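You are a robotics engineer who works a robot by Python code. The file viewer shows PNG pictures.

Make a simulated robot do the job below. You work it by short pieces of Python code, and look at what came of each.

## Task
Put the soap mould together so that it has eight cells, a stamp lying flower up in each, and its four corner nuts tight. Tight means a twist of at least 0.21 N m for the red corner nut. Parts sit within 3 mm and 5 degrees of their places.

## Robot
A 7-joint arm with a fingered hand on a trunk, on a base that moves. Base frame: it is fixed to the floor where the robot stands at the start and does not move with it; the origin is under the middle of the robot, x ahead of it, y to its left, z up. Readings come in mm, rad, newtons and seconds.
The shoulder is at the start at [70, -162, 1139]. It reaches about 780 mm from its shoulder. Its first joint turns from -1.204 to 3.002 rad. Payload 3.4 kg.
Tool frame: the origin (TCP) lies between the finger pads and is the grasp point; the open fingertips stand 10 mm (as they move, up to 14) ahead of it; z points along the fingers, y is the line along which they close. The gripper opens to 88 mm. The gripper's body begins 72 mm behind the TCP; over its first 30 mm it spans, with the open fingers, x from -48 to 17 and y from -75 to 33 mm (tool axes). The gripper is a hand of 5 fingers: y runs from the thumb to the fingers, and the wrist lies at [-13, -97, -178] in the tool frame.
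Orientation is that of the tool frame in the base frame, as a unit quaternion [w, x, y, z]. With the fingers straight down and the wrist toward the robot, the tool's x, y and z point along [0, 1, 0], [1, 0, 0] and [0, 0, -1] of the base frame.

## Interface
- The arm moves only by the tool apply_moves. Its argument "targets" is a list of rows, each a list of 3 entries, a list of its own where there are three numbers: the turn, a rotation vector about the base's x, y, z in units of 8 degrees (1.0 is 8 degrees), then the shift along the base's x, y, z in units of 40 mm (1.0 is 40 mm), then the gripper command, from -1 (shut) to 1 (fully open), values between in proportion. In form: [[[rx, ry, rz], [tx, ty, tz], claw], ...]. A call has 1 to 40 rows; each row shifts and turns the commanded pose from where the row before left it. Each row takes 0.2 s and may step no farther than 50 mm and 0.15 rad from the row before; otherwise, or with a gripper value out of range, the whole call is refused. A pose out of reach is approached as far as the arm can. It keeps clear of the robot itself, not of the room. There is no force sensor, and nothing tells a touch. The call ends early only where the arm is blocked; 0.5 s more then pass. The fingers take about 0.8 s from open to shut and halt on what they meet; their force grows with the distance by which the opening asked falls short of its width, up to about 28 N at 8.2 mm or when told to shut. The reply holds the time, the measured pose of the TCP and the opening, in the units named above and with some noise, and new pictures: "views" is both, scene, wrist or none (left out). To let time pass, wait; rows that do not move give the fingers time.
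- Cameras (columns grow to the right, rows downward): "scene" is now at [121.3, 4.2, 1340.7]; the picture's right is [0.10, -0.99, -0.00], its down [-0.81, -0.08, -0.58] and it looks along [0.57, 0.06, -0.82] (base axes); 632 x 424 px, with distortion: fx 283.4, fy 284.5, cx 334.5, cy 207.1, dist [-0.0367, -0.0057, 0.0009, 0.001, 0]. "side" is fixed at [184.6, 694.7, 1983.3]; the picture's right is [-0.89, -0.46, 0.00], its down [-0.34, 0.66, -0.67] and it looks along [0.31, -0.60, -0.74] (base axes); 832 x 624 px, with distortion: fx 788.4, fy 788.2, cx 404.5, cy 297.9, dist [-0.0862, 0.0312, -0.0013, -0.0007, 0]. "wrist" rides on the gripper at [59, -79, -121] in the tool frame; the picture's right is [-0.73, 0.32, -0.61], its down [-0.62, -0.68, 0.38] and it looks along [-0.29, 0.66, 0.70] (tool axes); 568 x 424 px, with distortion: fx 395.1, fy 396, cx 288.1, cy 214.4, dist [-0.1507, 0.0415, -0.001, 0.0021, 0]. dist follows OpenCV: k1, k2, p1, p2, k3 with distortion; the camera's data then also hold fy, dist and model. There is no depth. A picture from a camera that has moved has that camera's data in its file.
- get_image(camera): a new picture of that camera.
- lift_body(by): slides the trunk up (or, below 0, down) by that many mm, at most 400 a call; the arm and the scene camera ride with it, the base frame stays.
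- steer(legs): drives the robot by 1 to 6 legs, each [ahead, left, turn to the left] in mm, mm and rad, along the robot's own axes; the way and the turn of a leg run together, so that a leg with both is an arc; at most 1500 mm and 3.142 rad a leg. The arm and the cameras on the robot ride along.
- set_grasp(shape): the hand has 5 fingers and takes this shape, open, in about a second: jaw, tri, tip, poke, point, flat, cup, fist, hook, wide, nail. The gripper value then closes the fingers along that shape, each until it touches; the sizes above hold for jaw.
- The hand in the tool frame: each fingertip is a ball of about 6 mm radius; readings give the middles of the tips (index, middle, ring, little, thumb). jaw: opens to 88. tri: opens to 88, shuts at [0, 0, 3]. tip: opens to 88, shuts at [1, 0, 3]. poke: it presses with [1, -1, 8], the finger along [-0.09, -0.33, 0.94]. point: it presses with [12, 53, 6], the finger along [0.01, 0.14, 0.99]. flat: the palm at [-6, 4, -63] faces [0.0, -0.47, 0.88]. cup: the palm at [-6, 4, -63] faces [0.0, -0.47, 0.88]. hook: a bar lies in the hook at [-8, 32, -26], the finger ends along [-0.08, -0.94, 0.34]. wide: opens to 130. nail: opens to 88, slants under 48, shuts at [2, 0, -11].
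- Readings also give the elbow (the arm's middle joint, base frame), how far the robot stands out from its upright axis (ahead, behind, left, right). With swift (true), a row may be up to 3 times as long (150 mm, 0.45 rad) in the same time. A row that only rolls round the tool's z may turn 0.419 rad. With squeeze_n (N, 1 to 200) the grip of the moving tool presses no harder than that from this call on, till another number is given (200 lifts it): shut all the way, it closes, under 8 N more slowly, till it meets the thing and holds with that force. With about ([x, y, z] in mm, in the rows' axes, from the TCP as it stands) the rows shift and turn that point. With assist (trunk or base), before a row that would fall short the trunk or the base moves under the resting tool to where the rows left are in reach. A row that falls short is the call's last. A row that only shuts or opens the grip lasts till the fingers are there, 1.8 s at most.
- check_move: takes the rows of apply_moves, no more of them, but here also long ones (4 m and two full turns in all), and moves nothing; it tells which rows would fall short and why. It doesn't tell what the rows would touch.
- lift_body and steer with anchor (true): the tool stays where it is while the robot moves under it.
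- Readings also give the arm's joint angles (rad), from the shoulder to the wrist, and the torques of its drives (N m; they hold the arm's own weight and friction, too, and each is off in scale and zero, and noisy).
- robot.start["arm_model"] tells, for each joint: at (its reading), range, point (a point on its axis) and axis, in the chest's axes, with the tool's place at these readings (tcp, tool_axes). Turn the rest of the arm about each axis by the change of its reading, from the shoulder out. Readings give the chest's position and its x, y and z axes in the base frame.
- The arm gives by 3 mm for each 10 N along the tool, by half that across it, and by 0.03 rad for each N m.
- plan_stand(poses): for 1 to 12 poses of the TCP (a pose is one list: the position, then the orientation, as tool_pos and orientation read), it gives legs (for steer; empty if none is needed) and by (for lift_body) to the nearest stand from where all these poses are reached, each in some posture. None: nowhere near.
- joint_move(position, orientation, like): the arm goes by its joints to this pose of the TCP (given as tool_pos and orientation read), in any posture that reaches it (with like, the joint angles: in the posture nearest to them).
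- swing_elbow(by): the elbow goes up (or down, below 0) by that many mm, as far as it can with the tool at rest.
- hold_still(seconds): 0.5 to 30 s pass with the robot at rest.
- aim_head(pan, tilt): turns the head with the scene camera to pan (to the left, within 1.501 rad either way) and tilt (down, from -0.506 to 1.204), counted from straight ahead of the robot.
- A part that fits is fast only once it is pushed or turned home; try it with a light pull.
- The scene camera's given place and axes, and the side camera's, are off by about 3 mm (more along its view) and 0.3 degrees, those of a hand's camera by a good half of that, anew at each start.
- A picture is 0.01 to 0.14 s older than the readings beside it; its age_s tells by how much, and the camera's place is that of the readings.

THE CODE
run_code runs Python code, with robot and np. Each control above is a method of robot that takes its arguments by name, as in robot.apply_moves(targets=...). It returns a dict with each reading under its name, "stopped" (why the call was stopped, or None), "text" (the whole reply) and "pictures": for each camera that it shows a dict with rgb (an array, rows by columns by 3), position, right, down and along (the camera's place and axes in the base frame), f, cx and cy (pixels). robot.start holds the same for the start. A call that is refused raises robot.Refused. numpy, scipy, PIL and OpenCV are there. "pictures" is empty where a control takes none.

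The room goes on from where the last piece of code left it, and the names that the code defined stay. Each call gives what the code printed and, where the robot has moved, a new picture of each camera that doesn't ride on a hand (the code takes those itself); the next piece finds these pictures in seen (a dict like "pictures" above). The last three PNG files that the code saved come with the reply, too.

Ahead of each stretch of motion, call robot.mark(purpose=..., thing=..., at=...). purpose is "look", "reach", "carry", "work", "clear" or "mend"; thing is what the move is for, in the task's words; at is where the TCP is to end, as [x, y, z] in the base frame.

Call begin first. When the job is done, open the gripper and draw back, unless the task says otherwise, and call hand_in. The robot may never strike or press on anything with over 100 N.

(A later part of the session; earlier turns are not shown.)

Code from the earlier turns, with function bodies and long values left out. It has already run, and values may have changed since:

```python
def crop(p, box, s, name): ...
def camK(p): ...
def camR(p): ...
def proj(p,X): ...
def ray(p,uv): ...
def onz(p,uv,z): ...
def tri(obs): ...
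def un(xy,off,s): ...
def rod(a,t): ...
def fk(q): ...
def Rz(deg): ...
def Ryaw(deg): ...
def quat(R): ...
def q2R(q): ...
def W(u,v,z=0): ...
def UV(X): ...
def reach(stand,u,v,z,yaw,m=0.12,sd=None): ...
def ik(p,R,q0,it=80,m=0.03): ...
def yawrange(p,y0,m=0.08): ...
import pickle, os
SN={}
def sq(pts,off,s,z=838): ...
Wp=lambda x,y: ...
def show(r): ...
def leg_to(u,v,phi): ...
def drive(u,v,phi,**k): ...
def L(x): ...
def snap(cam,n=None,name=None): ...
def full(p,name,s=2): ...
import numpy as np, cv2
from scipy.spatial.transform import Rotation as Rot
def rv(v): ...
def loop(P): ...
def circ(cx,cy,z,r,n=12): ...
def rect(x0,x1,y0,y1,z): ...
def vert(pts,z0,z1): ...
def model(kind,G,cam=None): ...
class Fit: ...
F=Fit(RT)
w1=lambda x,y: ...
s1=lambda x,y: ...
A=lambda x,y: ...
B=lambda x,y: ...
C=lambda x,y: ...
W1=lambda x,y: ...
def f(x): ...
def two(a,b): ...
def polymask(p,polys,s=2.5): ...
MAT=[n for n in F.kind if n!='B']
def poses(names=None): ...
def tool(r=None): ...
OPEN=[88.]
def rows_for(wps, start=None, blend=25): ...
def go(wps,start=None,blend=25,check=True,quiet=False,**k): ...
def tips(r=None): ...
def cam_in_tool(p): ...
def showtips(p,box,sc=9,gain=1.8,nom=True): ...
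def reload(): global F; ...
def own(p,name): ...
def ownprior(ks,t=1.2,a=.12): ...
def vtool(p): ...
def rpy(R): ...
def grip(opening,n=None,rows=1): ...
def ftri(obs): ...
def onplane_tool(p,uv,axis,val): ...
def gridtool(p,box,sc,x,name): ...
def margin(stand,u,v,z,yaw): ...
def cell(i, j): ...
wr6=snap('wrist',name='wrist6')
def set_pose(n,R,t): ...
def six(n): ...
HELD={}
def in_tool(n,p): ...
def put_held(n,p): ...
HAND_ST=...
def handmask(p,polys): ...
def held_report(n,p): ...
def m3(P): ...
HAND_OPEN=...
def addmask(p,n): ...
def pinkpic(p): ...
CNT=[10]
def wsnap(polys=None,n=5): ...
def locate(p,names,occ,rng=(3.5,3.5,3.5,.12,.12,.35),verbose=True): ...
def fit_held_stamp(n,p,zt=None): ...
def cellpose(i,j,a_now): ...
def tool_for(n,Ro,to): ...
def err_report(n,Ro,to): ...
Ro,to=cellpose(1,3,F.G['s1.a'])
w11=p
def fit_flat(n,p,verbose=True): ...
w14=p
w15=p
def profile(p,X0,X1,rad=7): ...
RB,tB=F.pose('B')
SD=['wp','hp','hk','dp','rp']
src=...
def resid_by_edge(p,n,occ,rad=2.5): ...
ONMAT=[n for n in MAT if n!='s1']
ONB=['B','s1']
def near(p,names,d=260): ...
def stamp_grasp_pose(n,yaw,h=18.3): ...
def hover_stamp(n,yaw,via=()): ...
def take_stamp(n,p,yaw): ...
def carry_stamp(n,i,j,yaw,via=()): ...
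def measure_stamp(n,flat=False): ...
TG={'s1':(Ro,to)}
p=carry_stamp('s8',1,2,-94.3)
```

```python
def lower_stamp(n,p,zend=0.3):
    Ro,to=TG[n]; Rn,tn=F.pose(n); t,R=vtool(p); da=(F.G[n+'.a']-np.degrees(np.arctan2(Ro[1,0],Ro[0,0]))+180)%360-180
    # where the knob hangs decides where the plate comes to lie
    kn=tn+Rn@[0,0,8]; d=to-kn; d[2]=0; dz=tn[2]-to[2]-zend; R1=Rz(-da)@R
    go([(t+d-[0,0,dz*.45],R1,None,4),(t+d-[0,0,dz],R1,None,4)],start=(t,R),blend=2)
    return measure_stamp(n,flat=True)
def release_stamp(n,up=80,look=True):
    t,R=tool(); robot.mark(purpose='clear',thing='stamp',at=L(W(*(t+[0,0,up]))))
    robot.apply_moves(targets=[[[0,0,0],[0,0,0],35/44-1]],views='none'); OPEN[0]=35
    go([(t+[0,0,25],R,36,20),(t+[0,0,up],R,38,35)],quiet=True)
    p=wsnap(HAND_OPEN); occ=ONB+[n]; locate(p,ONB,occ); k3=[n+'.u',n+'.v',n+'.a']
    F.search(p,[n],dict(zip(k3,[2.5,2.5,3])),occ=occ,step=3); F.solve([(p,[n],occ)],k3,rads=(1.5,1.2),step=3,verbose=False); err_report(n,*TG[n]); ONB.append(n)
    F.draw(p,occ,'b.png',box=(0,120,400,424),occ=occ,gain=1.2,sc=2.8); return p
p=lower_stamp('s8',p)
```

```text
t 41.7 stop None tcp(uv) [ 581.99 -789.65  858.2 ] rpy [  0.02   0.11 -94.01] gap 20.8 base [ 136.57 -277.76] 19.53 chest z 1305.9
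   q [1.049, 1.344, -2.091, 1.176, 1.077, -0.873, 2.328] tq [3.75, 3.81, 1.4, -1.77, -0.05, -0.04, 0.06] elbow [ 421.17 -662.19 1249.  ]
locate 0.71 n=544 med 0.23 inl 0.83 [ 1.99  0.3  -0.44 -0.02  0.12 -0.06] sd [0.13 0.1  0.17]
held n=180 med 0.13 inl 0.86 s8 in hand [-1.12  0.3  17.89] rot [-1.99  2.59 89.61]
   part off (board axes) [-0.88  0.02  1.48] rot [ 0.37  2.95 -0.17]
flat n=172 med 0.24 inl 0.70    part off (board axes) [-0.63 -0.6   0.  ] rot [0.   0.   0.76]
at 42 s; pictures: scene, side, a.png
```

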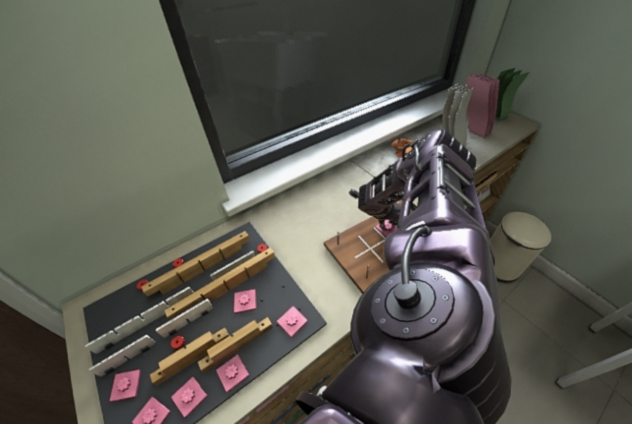

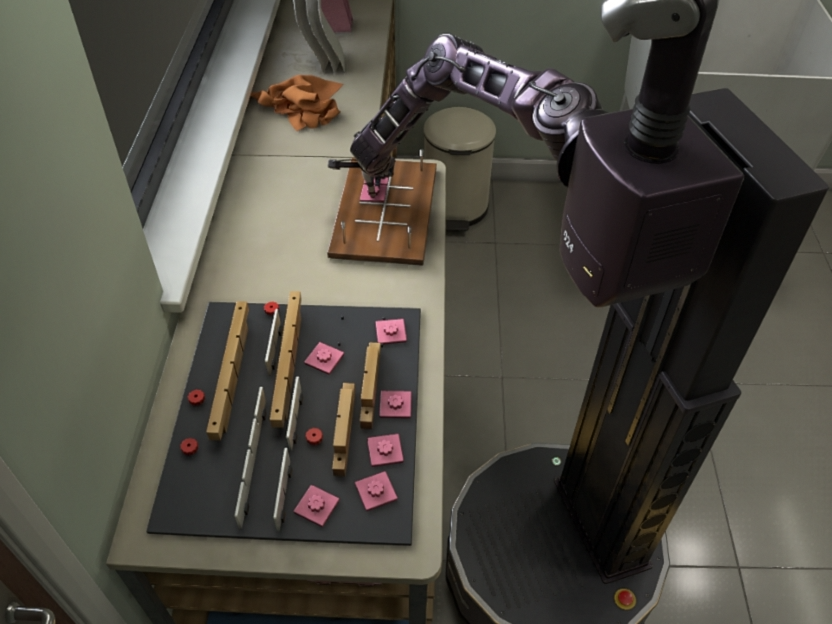

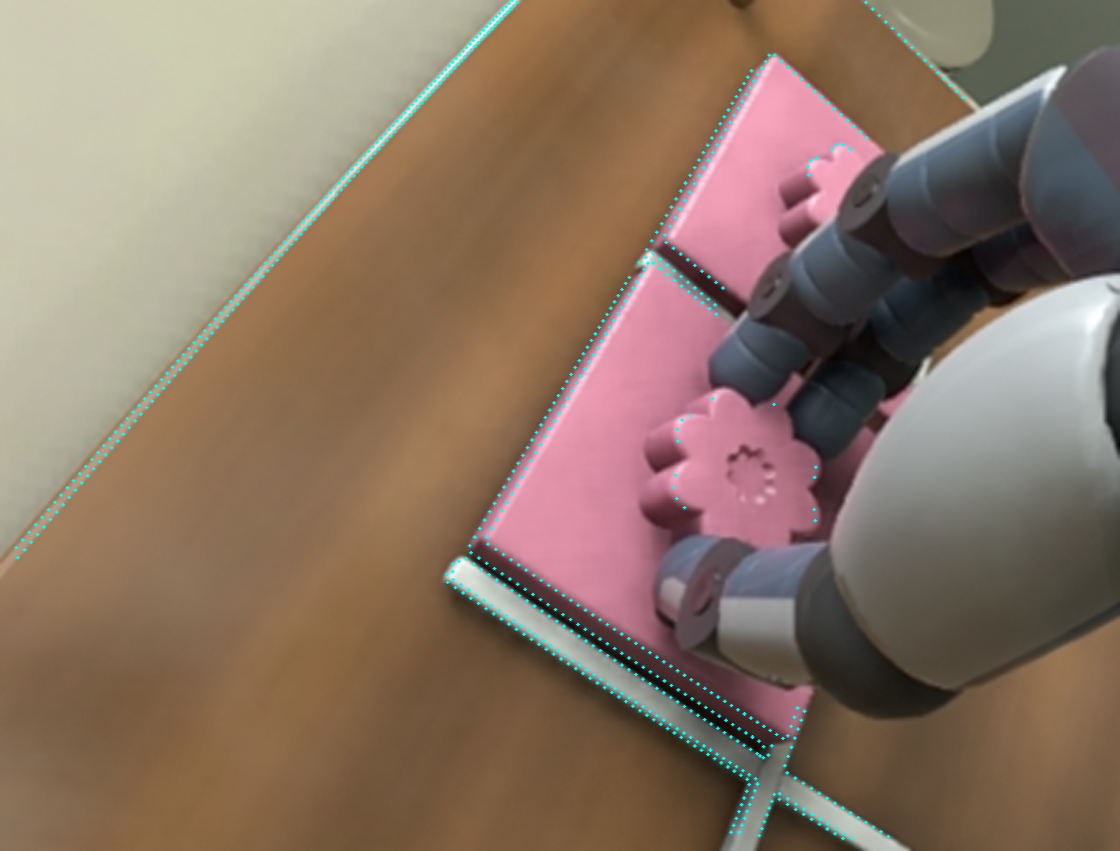

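```python
t,R=vtool(p)
r=go([(t+RB@[0.7,0.2,-1.2],R,None,3)],start=(t,R))
p=release_stamp('s8')
```

```text
t 42.3 stop None tcp(uv) [ 583.37 -789.52  856.3 ] rpy [ -0.2    0.15 -94.01] gap 21.9 base [ 136.57 -277.76] 19.53 chest z 1305.8
   q [1.044, 1.337, -2.091, 1.164, 1.086, -0.866, 2.321] tq [4.72, 4.47, 1.77, -1.61, -0.45, -0.12, 0.03] elbow [ 420.94 -658.44 1245.4 ]
locate 0.73 n=624 med 0.18 inl 0.95 [-0.18  1.99  0.21 -0.07 -0.01 -0.03] sd [0.23 0.19 0.22]
   part off (board axes) [ 1.42 -0.47  0.  ] rot [ 0.    0.   -1.06]
at 46 s; pictures: scene, side, b.png
```

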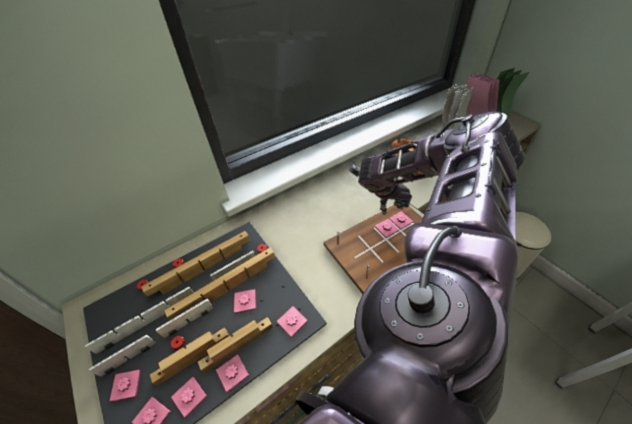

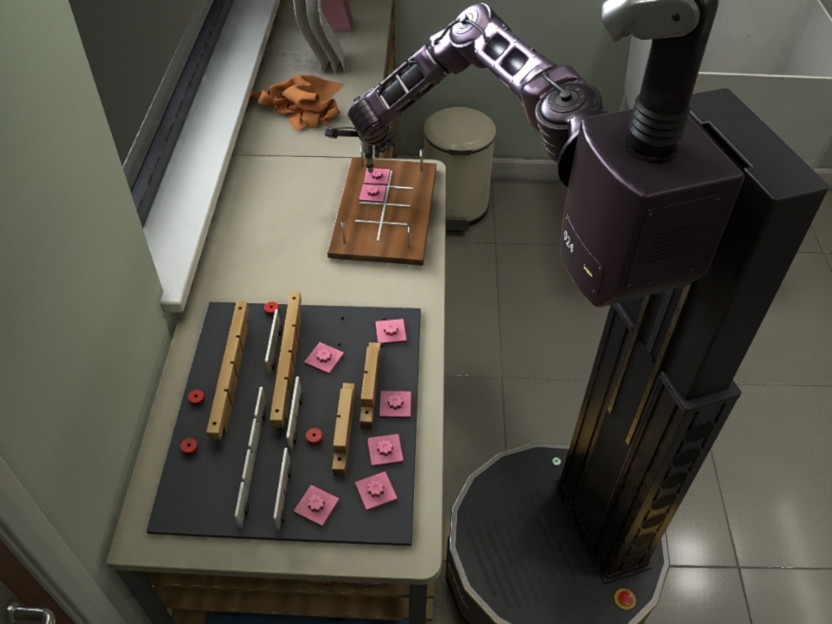

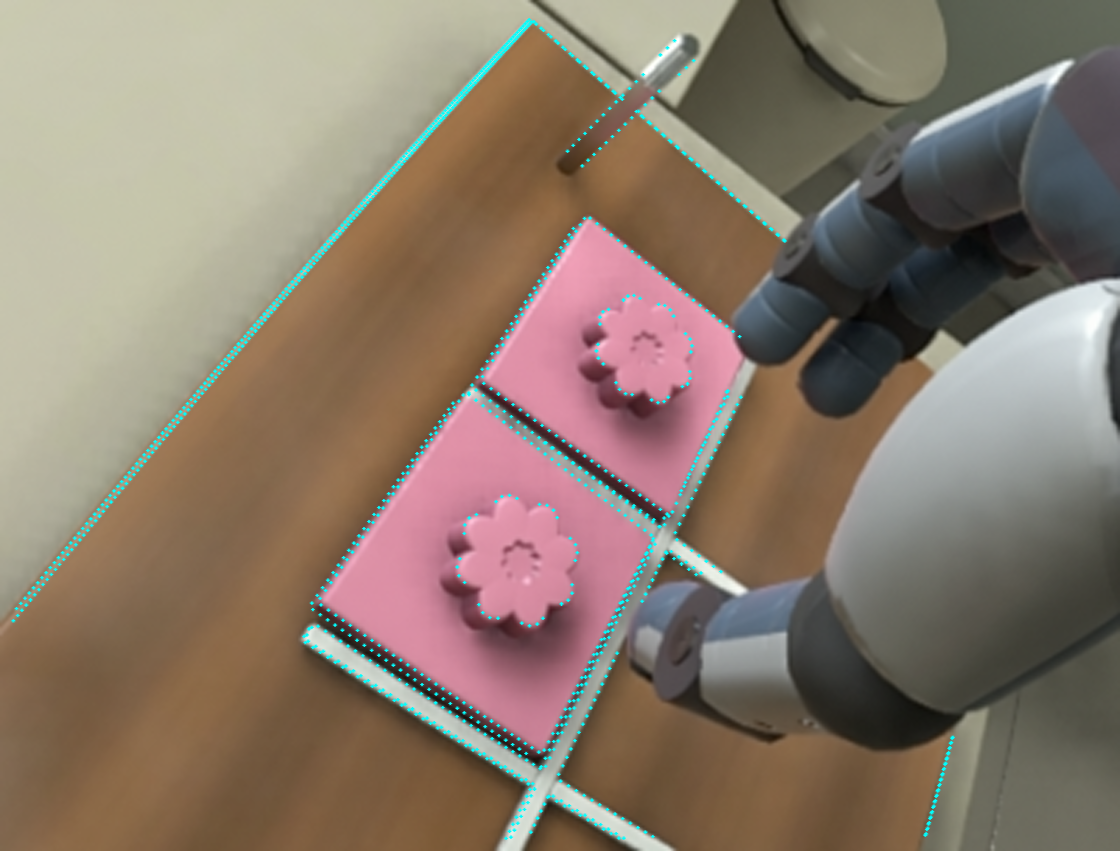

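```python
def cellpose(i,j,a_now):
    R,t=F.pose('B'); aB=F.G['B.a']; a=aB+90*np.round((a_now-aB)/90)
    return Rz(a), t+R@np.array([30.*i,[90,30,-30,-90][j],0])
def can(wps,start=None):
    rows=rows_for(wps,start)[0]
    if len(rows)>40:
        k=int(np.ceil(len(rows)/40)); new=[]
        for i in range(0,len(rows),k):
            Rr=np.eye(3)
            for w in rows[i:i+k]: Rr=rv(np.array(w[0])*np.radians(8))@Rr
            new.append([(Rot.from_matrix(Rr).as_rotvec()/np.radians(8)).tolist(),np.sum([w[1] for w in rows[i:i+k]],0).tolist(),rows[i][2]])
        rows=new
    c=robot.check_move(targets=rows); return c['text'].split('\nfingertips')[0]
for n,y in(('s7',-70.7),('s7',-25.7),('s6',8.6),('s6',-36.4)):
    t,R=stamp_grasp_pose(n,y); print(n,y,can([(t+[0,0,95],R,38),(t,R,38)]))
```

```text
s7 -70.7 every row is in reach
s7 -25.7 every row is in reach
s6 8.6 every row is in reach
s6 -36.4 would fall short: row 7, 8, 9 (row 7: joint 3, 6 at its end (1 is at the shoulder); short by 13.0 mm and 0.035 rad; another posture of the arm reaches the last pose; with assist the robot looks for a place from which the rows are in reach)
at 46 s; pictures: scene, side
```

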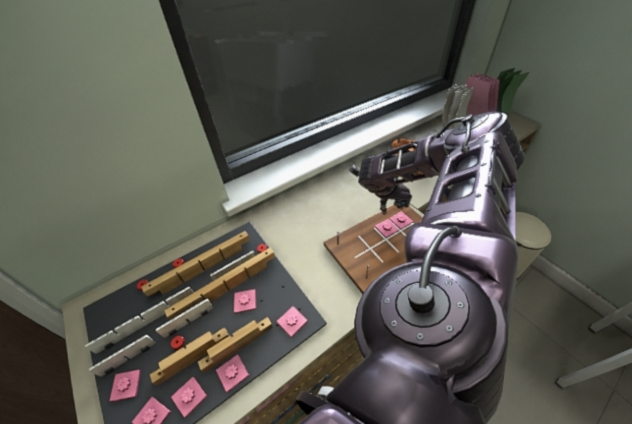

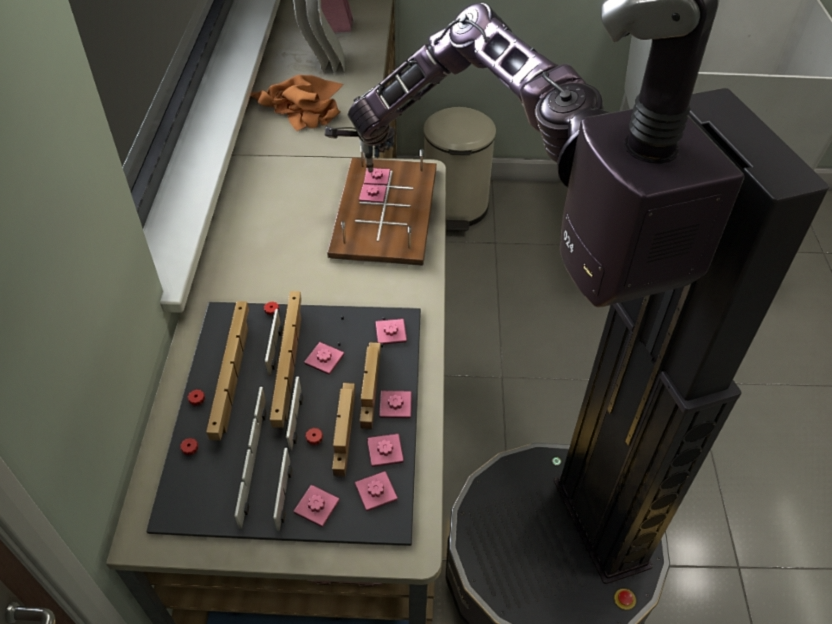

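```python
p=hover_stamp('s6',8.6); os.replace('a.png','c.png')
take_stamp('s6',p,8.6)
p=carry_stamp('s6',-1,3,-4.3)
```

```text
every row is in reach
t 49.5 stop None tcp(uv) [ 529.16 -403.36  901.8 ] rpy [ 0.47 -0.4   8.69] gap 37.7 base [ 136.57 -277.76] 19.53 chest z 1307.5
   q [1.093, 1.234, -2.121, 2.285, -0.061, -1.126, 1.932] tq [4.69, 2.1, 2.42, 2.49, -0.66, -0.03, 0.07] elbow [ 443.17 -639.04 1236.9 ]
locate 0.60 n=891 med 0.24 inl 0.86 [-0.09 -1.01  0.3  -0.03 -0.21  0.19] sd [0.05 0.16 0.11]
s6 refit [-0.08  0.1   0.  ] 8.743524003127172
t 52.3 stop None tcp(uv) [ 527.41 -402.87  846.4 ] rpy [-0.3  -0.16  8.59] gap 20.8 base [ 136.57 -277.76] 19.53 chest z 1305.4
   q [0.99, 1.103, -2.15, 2.103, -0.157, -1.098, 2.063] tq [5.37, 2.7, 2.16, 2.39, -0.59, -0.1, 0.05] elbow [ 457.56 -617.29 1206.  ]
   tips [[6.4, 15.1, 3.0], [-7.8, 16.7, 2.6]] [0.2, -16.2, 2.3]
t 58.8 stop None tcp(uv) [ 520.05 -846.21  866.6 ] rpy [ 0.06  0.32 -4.16] gap 20.8 base [ 136.57 -277.76] 19.53 chest z 1306.1
   q [-0.536, 0.836, 0.831, 0.885, 1.515, -0.845, -0.935] tq [-1.17, 8.18, 2.82, 3.05, 0.51, 0.21, 0.05] elbow [ 256.85 -663.84 1130.5 ]
locate 0.61 n=765 med 0.42 inl 0.65 [-0.29  3.    1.   -0.19 -0.04 -0.01] sd [0.11 0.17 0.11]
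held n=162 med 0.14 inl 0.89 s6 in hand [-2.34  0.47 18.24] rot [ 2.43 -0.19  0.44]
   part off (board axes) [-0.06 -2.62  9.73] rot [2.56 0.08 0.75]
at 59 s; pictures: scene, side, c.png, a.png
```

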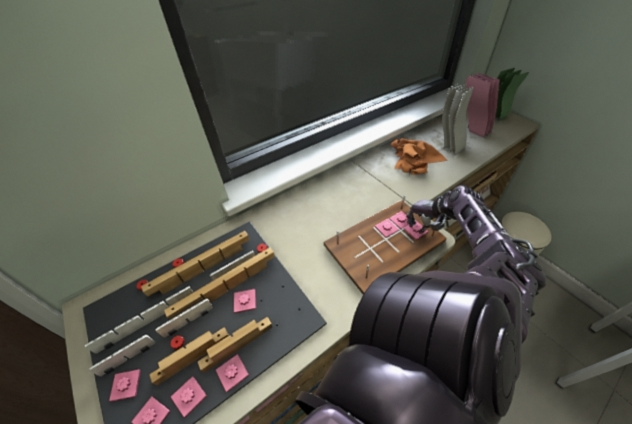

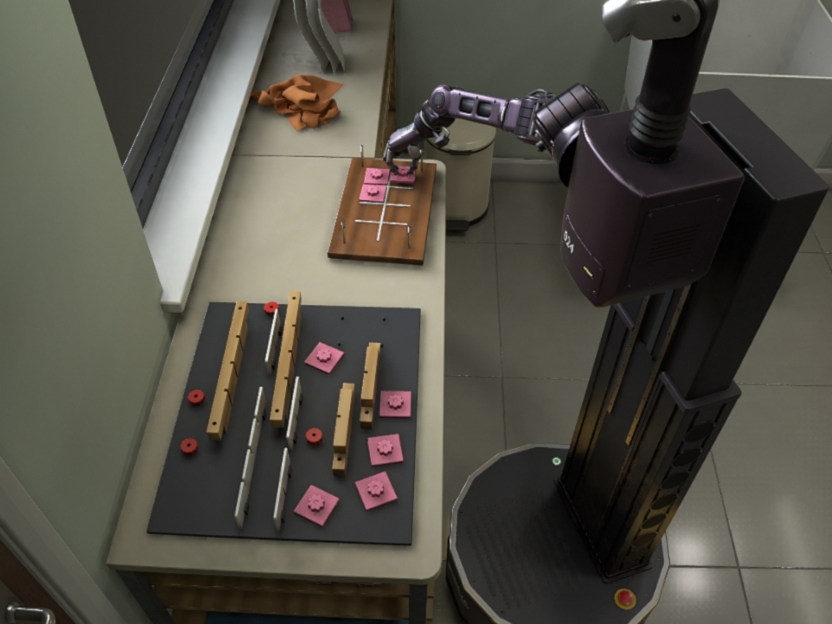

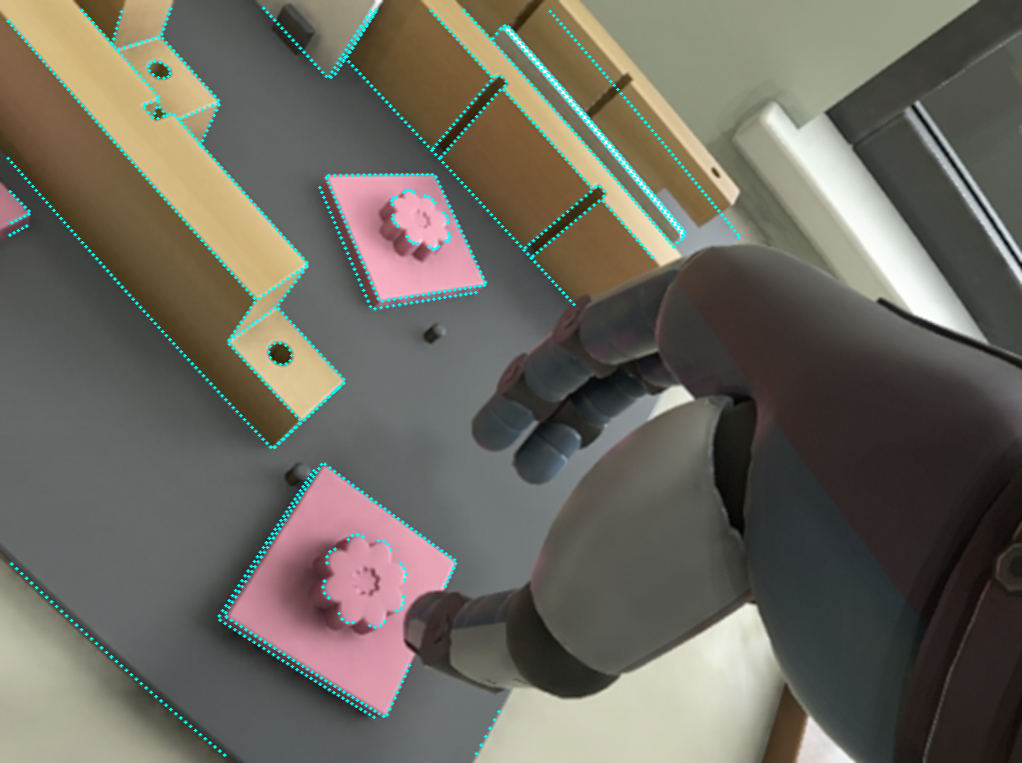

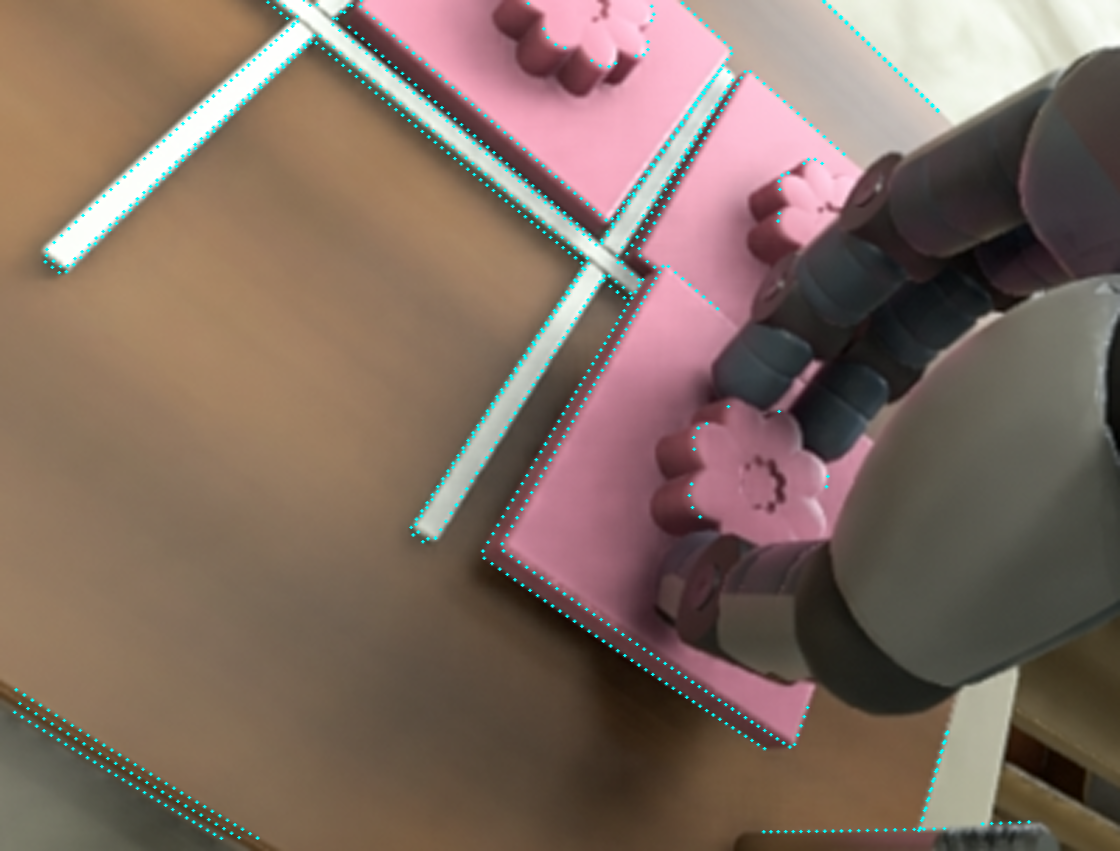

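```python
print([k for k in SN]); wA=p
w8r=SN['w%d'%(CNT[0]-2)]
kk=w15['ks']+w8r['ks']+wA['ks']+w11['ks']+wr6['ks']
F.add('h11','P',0,0,0,on='zb'); put_held('h11',w11); F.add('h6','P',0,0,0); put_held('h6',wr6)
vw=[(w15,['B','s1'],['B','s1']),(w8r,['B','s1','s8'],['B','s1','s8']),(wA,['B','s1','s8'],['B','s1','s8','s6']),(w11,['B'],['B','h11']),(wr6,['B'],['B','h6'])]
BD=['ba','bb','bc','rz','rw','ra','rb','rs','rt','p','sa','sb']
F.solve(vw,kk+SD+BD+['s1.u','s1.v','s1.a','s8.u','s8.v','s8.a','wrist.f','wrist.k'],rads=(2.5,1.8,1.2,1.2),prior={**ownprior(kk,1.5,.06),**{k:(F.G[k],.5) for k in BD+SD},'p':(60,.05),'wrist.f':(0,.3),'wrist.k':(0,.3)},step=3)
print({k:round(F.G[k],2) for k in SD+BD+['wrist.f','wrist.k']}); print(np.array([F.G[k] for k in kk]).reshape(-1,6))
for n in('s1','s8'): err_report(n,*cellpose(1,3 if n=='s1' else 2,F.G[n+'.a']))
F.kind.pop('h11');F.kind.pop('h6'); put_held('s6',wA)
resid_by_edge(wA,'B',['B','s1','s8','s6'])
F.draw(wA,['B','s1','s8'],'a.png',box=(0,30,380,330),occ=['B','s1','s8','s6'],gain=1.);
```

```text
['side0', 'scene0', 'wrist0', 'scene1', 'wrist1', 'side1', 'wrist2', 'scene2', 'side2', 'wrist3', 'wrist4', 'wrist5', 'wrist6', 'scene6', 'side6', 'w11', 'w12', 'w13', 'w14', 'w15', 'w16', 'w17', 'w18', 'w19', 'w20', 'w21']
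   wrist 696 med|r| 0.12 inl 0.96
   wrist 1027 med|r| 0.17 inl 0.96
   wrist 976 med|r| 0.12 inl 0.92
   wrist 572 med|r| 0.11 inl 0.98
   wrist 476 med|r| 0.11 inl 0.99
{'wp': 53.03, 'hp': 5.86, 'hk': 14.74, 'dp': 9.88, 'rp': 3.19, 'ba': 99.43, 'bb': 159.23, 'bc': 0.93, 'rz': 2.21, 'rw': 3.72, 'ra': 56.0, 'rb': 115.98, 'rs': 2.58, 'rt': 2.97, 'p': 60.02, 'sa': 67.81, 'sb': 128.27, 'wrist.f': -0.01, 'wrist.k': -0.07}
[[-0.87  0.28 -0.64  0.04 -0.06 -0.02]
 [-0.83  1.28 -0.17  0.02 -0.06 -0.01]
 [ 0.25  2.71  0.48 -0.13  0.02 -0.05]
 [ 1.34  0.41 -0.58  0.04  0.09 -0.02]
 [-0.27 -0.09 -0.35  0.03 -0.05  0.01]]
   part off (board axes) [0.04 0.4  0.  ] rot [0.   0.   1.56]
   part off (board axes) [ 0.81 -0.63  0.  ] rot [ 0.    0.   -1.07]
    [ -98.5 -158.3    0. ] [  98.5 -158.3    0. ] 11 r 0.09 sd 0.11 n [0.96 0.27] w 1.00
    [  98.5 -158.3    0. ] [ 98.5 158.3   0. ] 20 r 0.12 sd 0.09 n [ 0.69 -0.72] w 0.25
    [-98.5 158.3   0. ] [ -98.5 -158.3    0. ] 32 r -0.08 sd 0.07 n [-0.52  0.85] w 1.00
    [ -99.4 -159.2   -0.9] [  99.4 -159.2   -0.9] 11 r 0.32 sd 0.12 n [0.96 0.27] w 1.00
    [  99.4 -159.2   -0.9] [ 99.4 159.2  -0.9] 71 r 0.06 sd 0.17 n [ 0.68 -0.73] w 0.25
    [-99.4 159.2  -0.9] [ -99.4 -159.2   -0.9] 29 r 0.02 sd 0.09 n [-0.52  0.85] w 0.88
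    [-99.4 159.2 -17.3] [ -99.4 -159.2  -17.3] 30 r 1.36 sd 0.48 n [-0.52  0.85] w 0.90
    [ -1.9 -58.2   2.2] [-1.9 -1.9  2.2] 42 r -0.03 sd 0.13 n [ 0.64 -0.77] w 1.00
    [-1.9  1.9  2.2] [-1.9 58.2  2.2] 44 r 0.03 sd 0.08 n [ 0.65 -0.76] w 1.00
    [ -1.9 -61.9   2.2] [-56.  -61.9   2.2] 38 r 0.02 sd 0.09 n [-0.84 -0.54] w 1.00
    [ -1.9 -58.2   2.2] [-56.  -58.2   2.2] 38 r -0.03 sd 0.15 n [-0.83 -0.55] w 0.27
    [-1.9  1.9  2.2] [-56.    1.9   2.2] 41 r 0.09 sd 0.14 n [-0.67 -0.74] w 1.00
    [  1.9 -58.2   2.2] [ 1.9 -1.9  2.2] 41 r -0.16 sd 0.05 n [ 0.64 -0.77] w 1.00
    [1.9 1.9 2.2] [ 1.9 58.2  2.2] 44 r -0.11 sd 0.06 n [ 0.65 -0.76] w 1.00
    [  1.9 -61.9   2.2] [ 56.  -61.9   2.2] 25 r 0.01 sd 0.09 n [0.84 0.55] w 1.00
    [  1.9 -58.2   2.2] [ 56.  -58.2   2.2] 19 r -0.32 sd 0.45 n [0.83 0.56] w 0.41
    [ 1.9 -1.9  2.2] [56.  -1.9  2.2] 27 r -0.02 sd 0.08 n [0.66 0.76] w 0.28
    [1.9 1.9 2.2] [56.   1.9  2.2] 27 r 0.06 sd 0.11 n [0.64 0.77] w 1.00
    [ 1.9 58.2  2.2] [56.  58.2  2.2] 20 r -0.74 sd 0.15 n [0.45 0.9 ] w 1.00
    [ 1.9 61.9  2.2] [56.  61.9  2.2] 18 r 0.09 sd 0.08 n [0.43 0.9 ] w 1.00
    [ -1.9 -58.2   0. ] [-1.9 -1.9  0. ] 34 r 1.30 sd 0.49 n [ 0.64 -0.77] w 0.67
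    [-1.9  1.9  0. ] [-1.9 58.2  0. ] 17 r 1.24 sd 0.31 n [ 0.65 -0.76] w 0.61
    [-1.9 -1.9  0. ] [-56.   -1.9   0. ] 40 r -0.16 sd 0.12 n [-0.68 -0.73] w 0.25
    [  1.9 -58.2   0. ] [ 56.  -58.2   0. ] 16 r 0.51 sd 0.38 n [0.83 0.56] w 0.25
    [ 1.9 58.2  0. ] [56.  58.2  0. ] 24 r -0.00 sd 0.09 n [0.45 0.89] w 1.00
    [ -65.5 -127.2    3. ] [ -65.5 -127.2   44. ] 22 r -0.06 sd 0.25 n [0.02 1.  ] w 0.94
    [ -65.1 -127.1   49. ] [ -65.1 -127.1   58. ] 6 r -0.06 sd 0.80 n [0.04 1.  ] w 1.00
at 59 s; pictures: a.png
```

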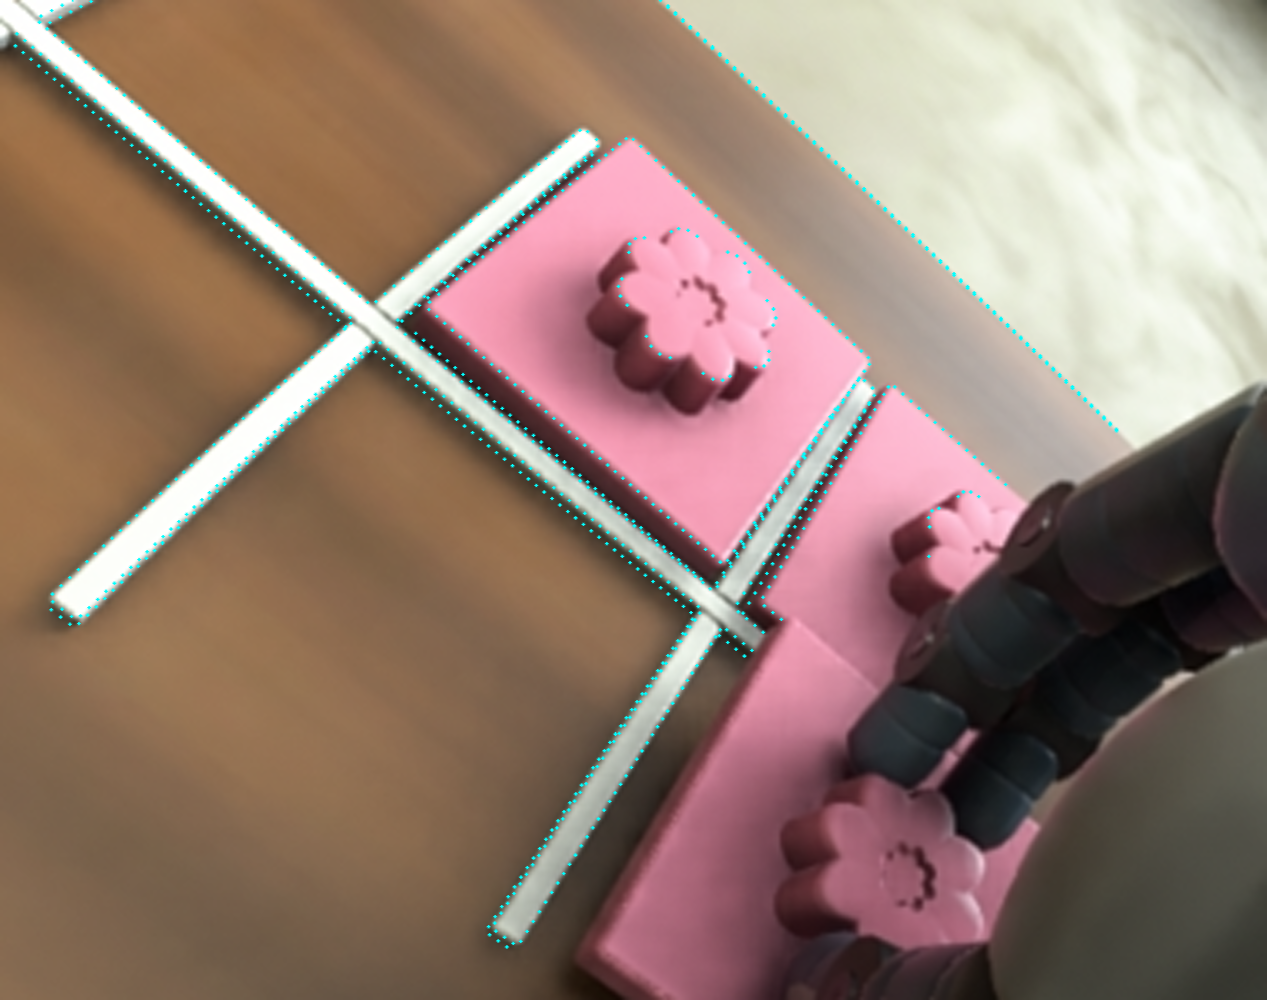

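```python
F.G.update({'wp':53.25,'hp':5.95,'hk':14.9,'wrist.f':0,'wrist.k':0,'sa':68,'sb':128,'p':60})
fit_held_stamp('s6',wA); err_report('s6',*TG['s6'])
p=lower_stamp('s6',wA,zend=-0.3)
```

```text
held n=163 med 0.14 inl 0.88 s6 in hand [-2.16  0.23 17.83] rot [ 2.44 -0.24  0.45]
   part off (board axes) [ 0.07 -2.6   9.47] rot [2.63 0.1  0.73]
t 59.9 stop None tcp(uv) [ 519.35 -841.8   857.5 ] rpy [ 0.22  0.29 -5.15] gap 20.9 base [ 136.57 -277.76] 19.53 chest z 1306.1
   q [-0.515, 0.822, 0.815, 0.874, 1.504, -0.824, -0.932] tq [-0.7, 6.97, 2.25, 2.83, 0.23, 0.18, 0.01] elbow [ 254.5  -659.43 1123.  ]
locate 0.69 n=761 med 0.16 inl 0.88 [-0.51  1.39 -0.24 -0.07 -0.11  0.02] sd [0.07 0.11 0.08]
held n=136 med 0.11 inl 0.86 s6 in hand [-2.78  0.23 17.57] rot [ 0.21 -0.46  0.46]
   part off (board axes) [-0.72 -0.6  -0.02] rot [ 0.48 -0.25 -0.29]
flat n=134 med 0.16 inl 0.86    part off (board axes) [-0.76 -0.69  0.  ] rot [ 0.    0.   -0.47]
at 60 s; pictures: scene, side, a.png
```

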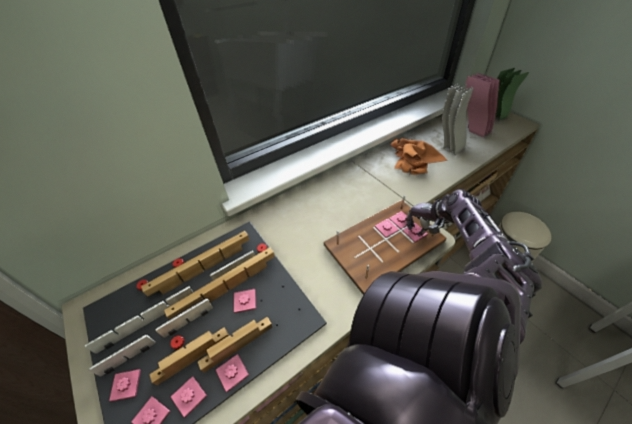

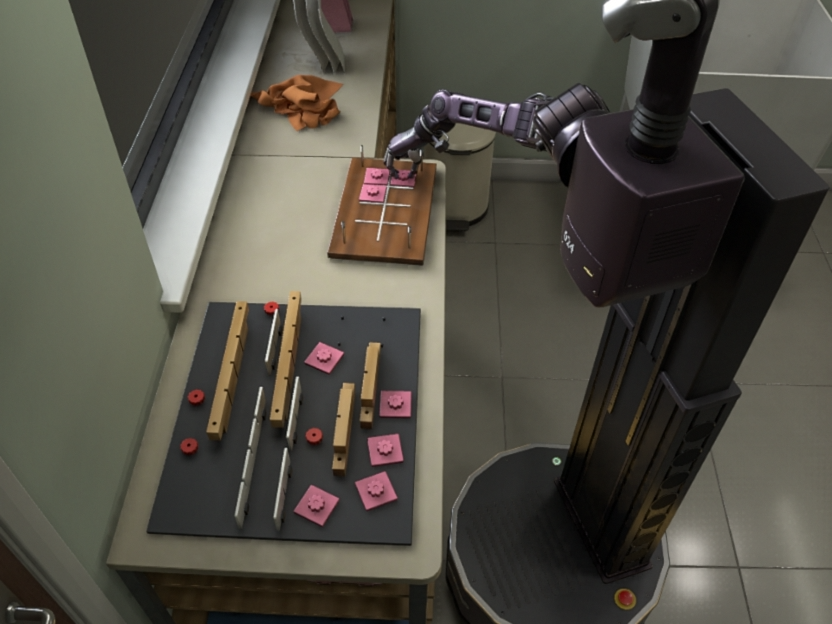

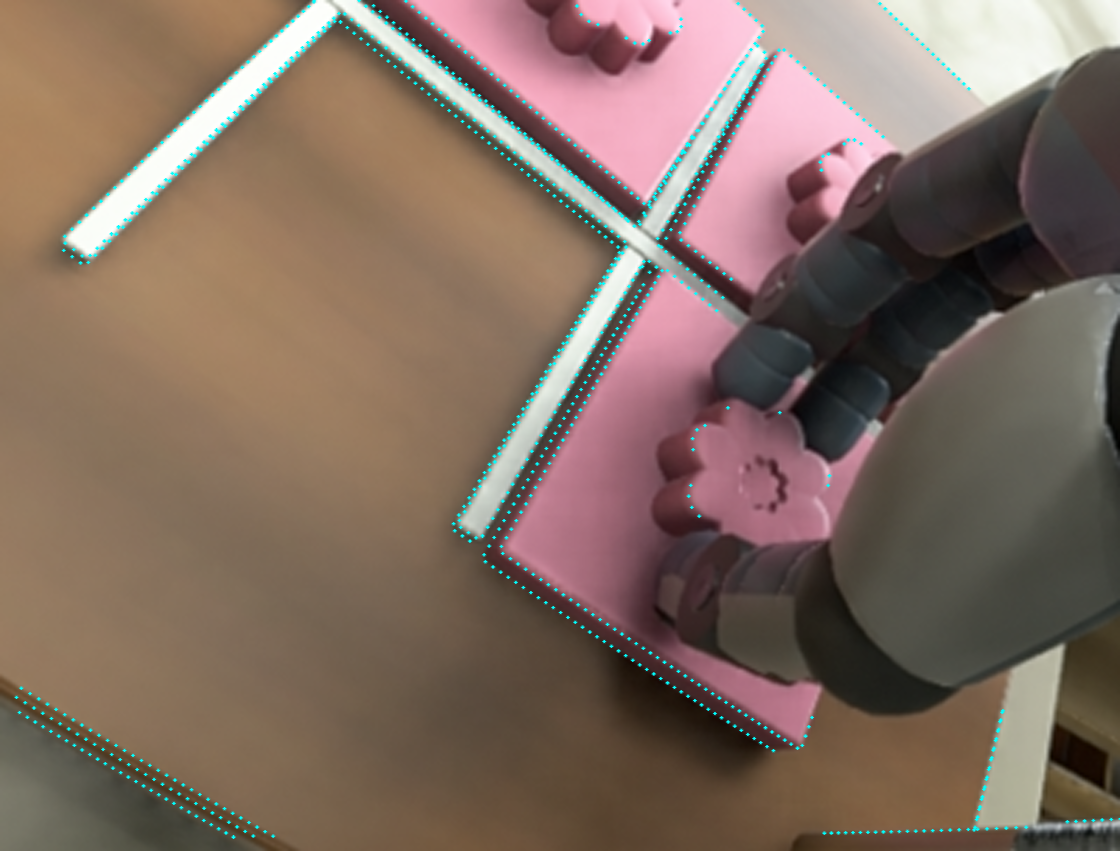

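```python
p=release_stamp('s6')
for n,y in(('s7',-70.7),('s7',64.3),('s7',19.3)):
    t,R=stamp_grasp_pose(n,y); print(n,y,can([(t+[0,0,95],R,38),(t,R,38)]))
```

```text
locate 0.76 n=846 med 0.13 inl 0.92 [-1.91  0.34 -1.36 -0.19 -0.2   0.03] sd [0.14 0.22 0.14]
   part off (board axes) [-0.16 -0.48  0.  ] rot [ 0.    0.   -0.74]
s7 -70.7 every row is in reach
s7 64.3 every row is in reach
s7 19.3 every row is in reach
at 63 s; pictures: scene, side, b.png
```

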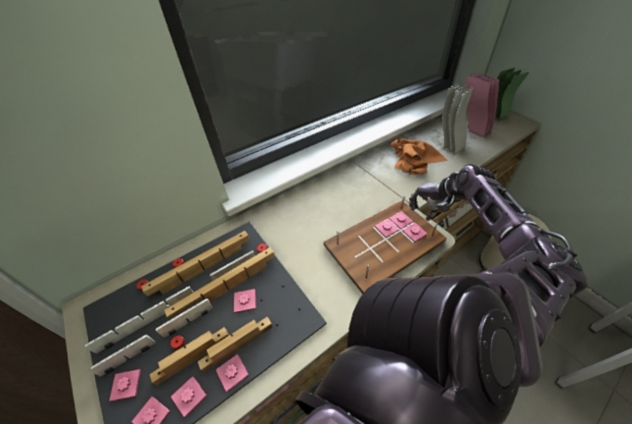

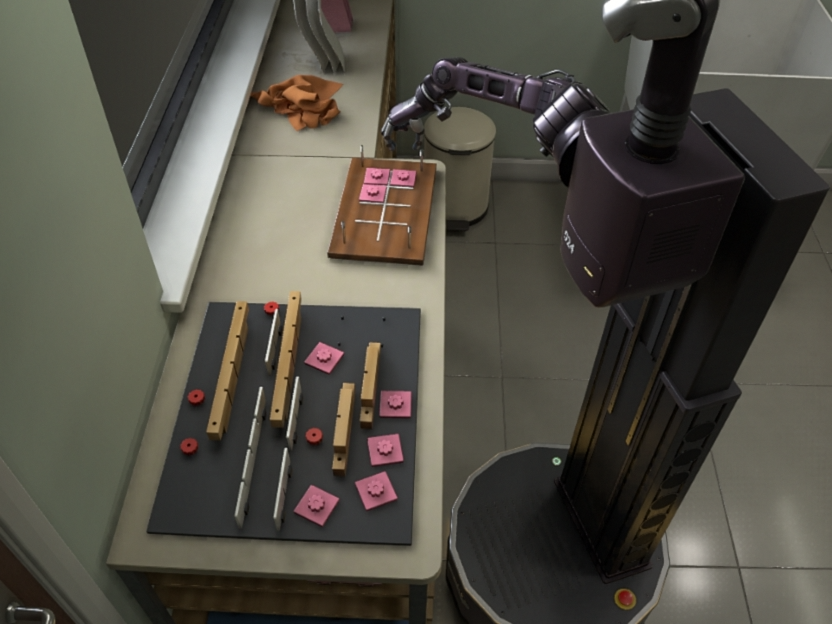

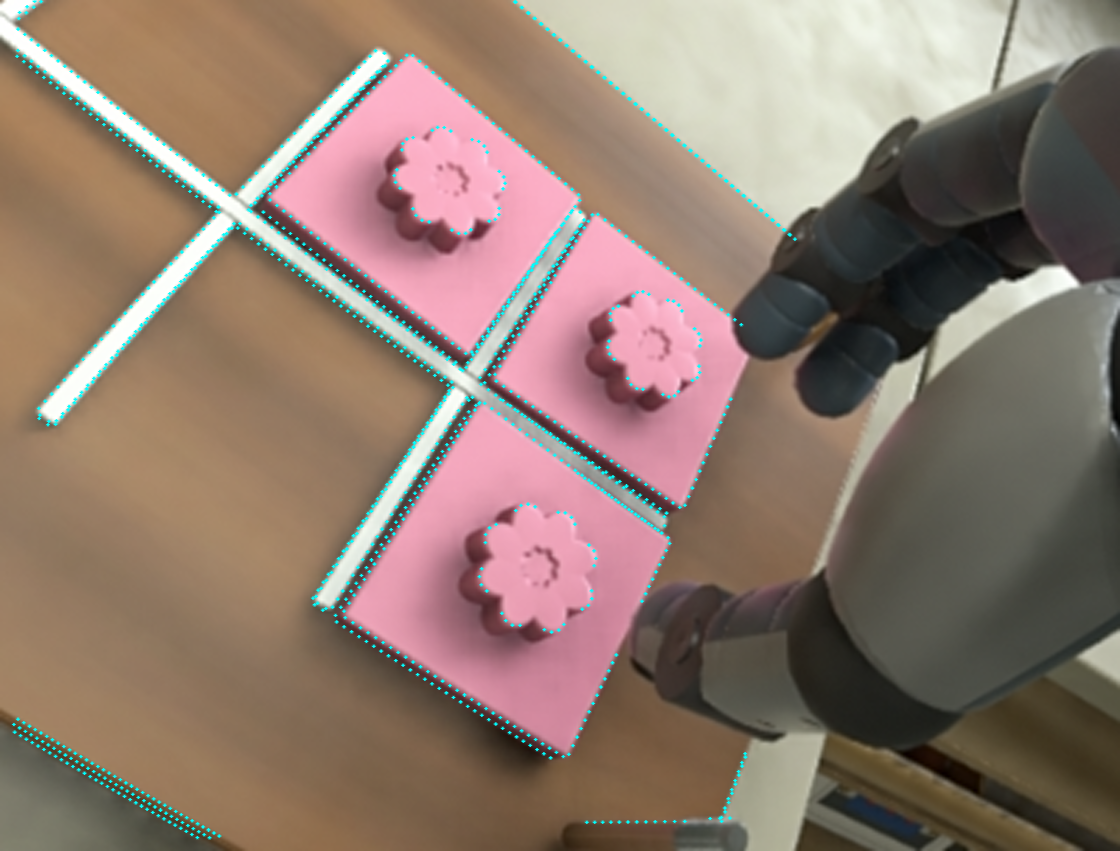

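```python
p=hover_stamp('s7',64.3); os.replace('a.png','c.png')
take_stamp('s7',p,64.3)
p=carry_stamp('s7',-1,2,-4.3)
```

```text
every row is in reach
t 66.3 stop None tcp(uv) [ 645.62 -333.9   901.5 ] rpy [-0.23 -0.23 64.44] gap 37.4 base [ 136.57 -277.76] 19.53 chest z 1305.2
   q [0.236, 0.754, -0.358, 1.672, 1.087, -1.047, -0.529] tq [6.6, 4.41, 3.48, 4.15, 0.18, 0.39, 0.04] elbow [ 398.58 -573.21 1084.1 ]
locate 0.69 n=1138 med 0.18 inl 0.93 [-0.99 -1.57 -0.66  0.03 -0.09  0.04] sd [0.06 0.06 0.06]
s7 refit [-0.01  0.01  0.  ] -25.79836883584408
t 69.2 stop None tcp(uv) [ 649.67 -336.35  844.8 ] rpy [-0.23  0.23 64.44] gap 20.1 base [ 136.57 -277.76] 19.53 chest z 1305.2
   q [0.236, 0.677, -0.401, 1.478, 1.096, -0.941, -0.679] tq [6.89, 4.1, 2.79, 4.0, 0.3, 0.23, 0.05] elbow [ 392.24 -554.22 1068.7 ]
   tips [[6.8, 16.9, 2.8], [-7.5, 13.1, 2.8]] [0.0, -18.4, 2.9]
t 73.7 stop None tcp(uv) [ 521.42 -782.7   868.2 ] rpy [ 0.16 -0.03 -4.23] gap 19.1 base [ 136.57 -277.76] 19.53 chest z 1305.6
   q [-0.688, 0.721, 0.796, 1.302, 1.318, -0.754, -0.553] tq [-2.21, 6.15, 3.81, 3.21, 0.22, 0.34, 0.06] elbow [ 210.61 -655.77 1124.9 ]
locate 0.67 n=620 med 0.13 inl 0.88 [ 0.16  0.76 -1.54 -0.16 -0.04  0.02] sd [0.11 0.12 0.11]
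held n=174 med 0.16 inl 0.89 s7 in hand [ 3.17  0.7  18.26] rot [ -1.06  -0.79 -90.36]
   part off (board axes) [-1.61  5.54 11.02] rot [-1.01  0.1  -0.47]
at 74 s; pictures: scene, side, c.png, a.png
```

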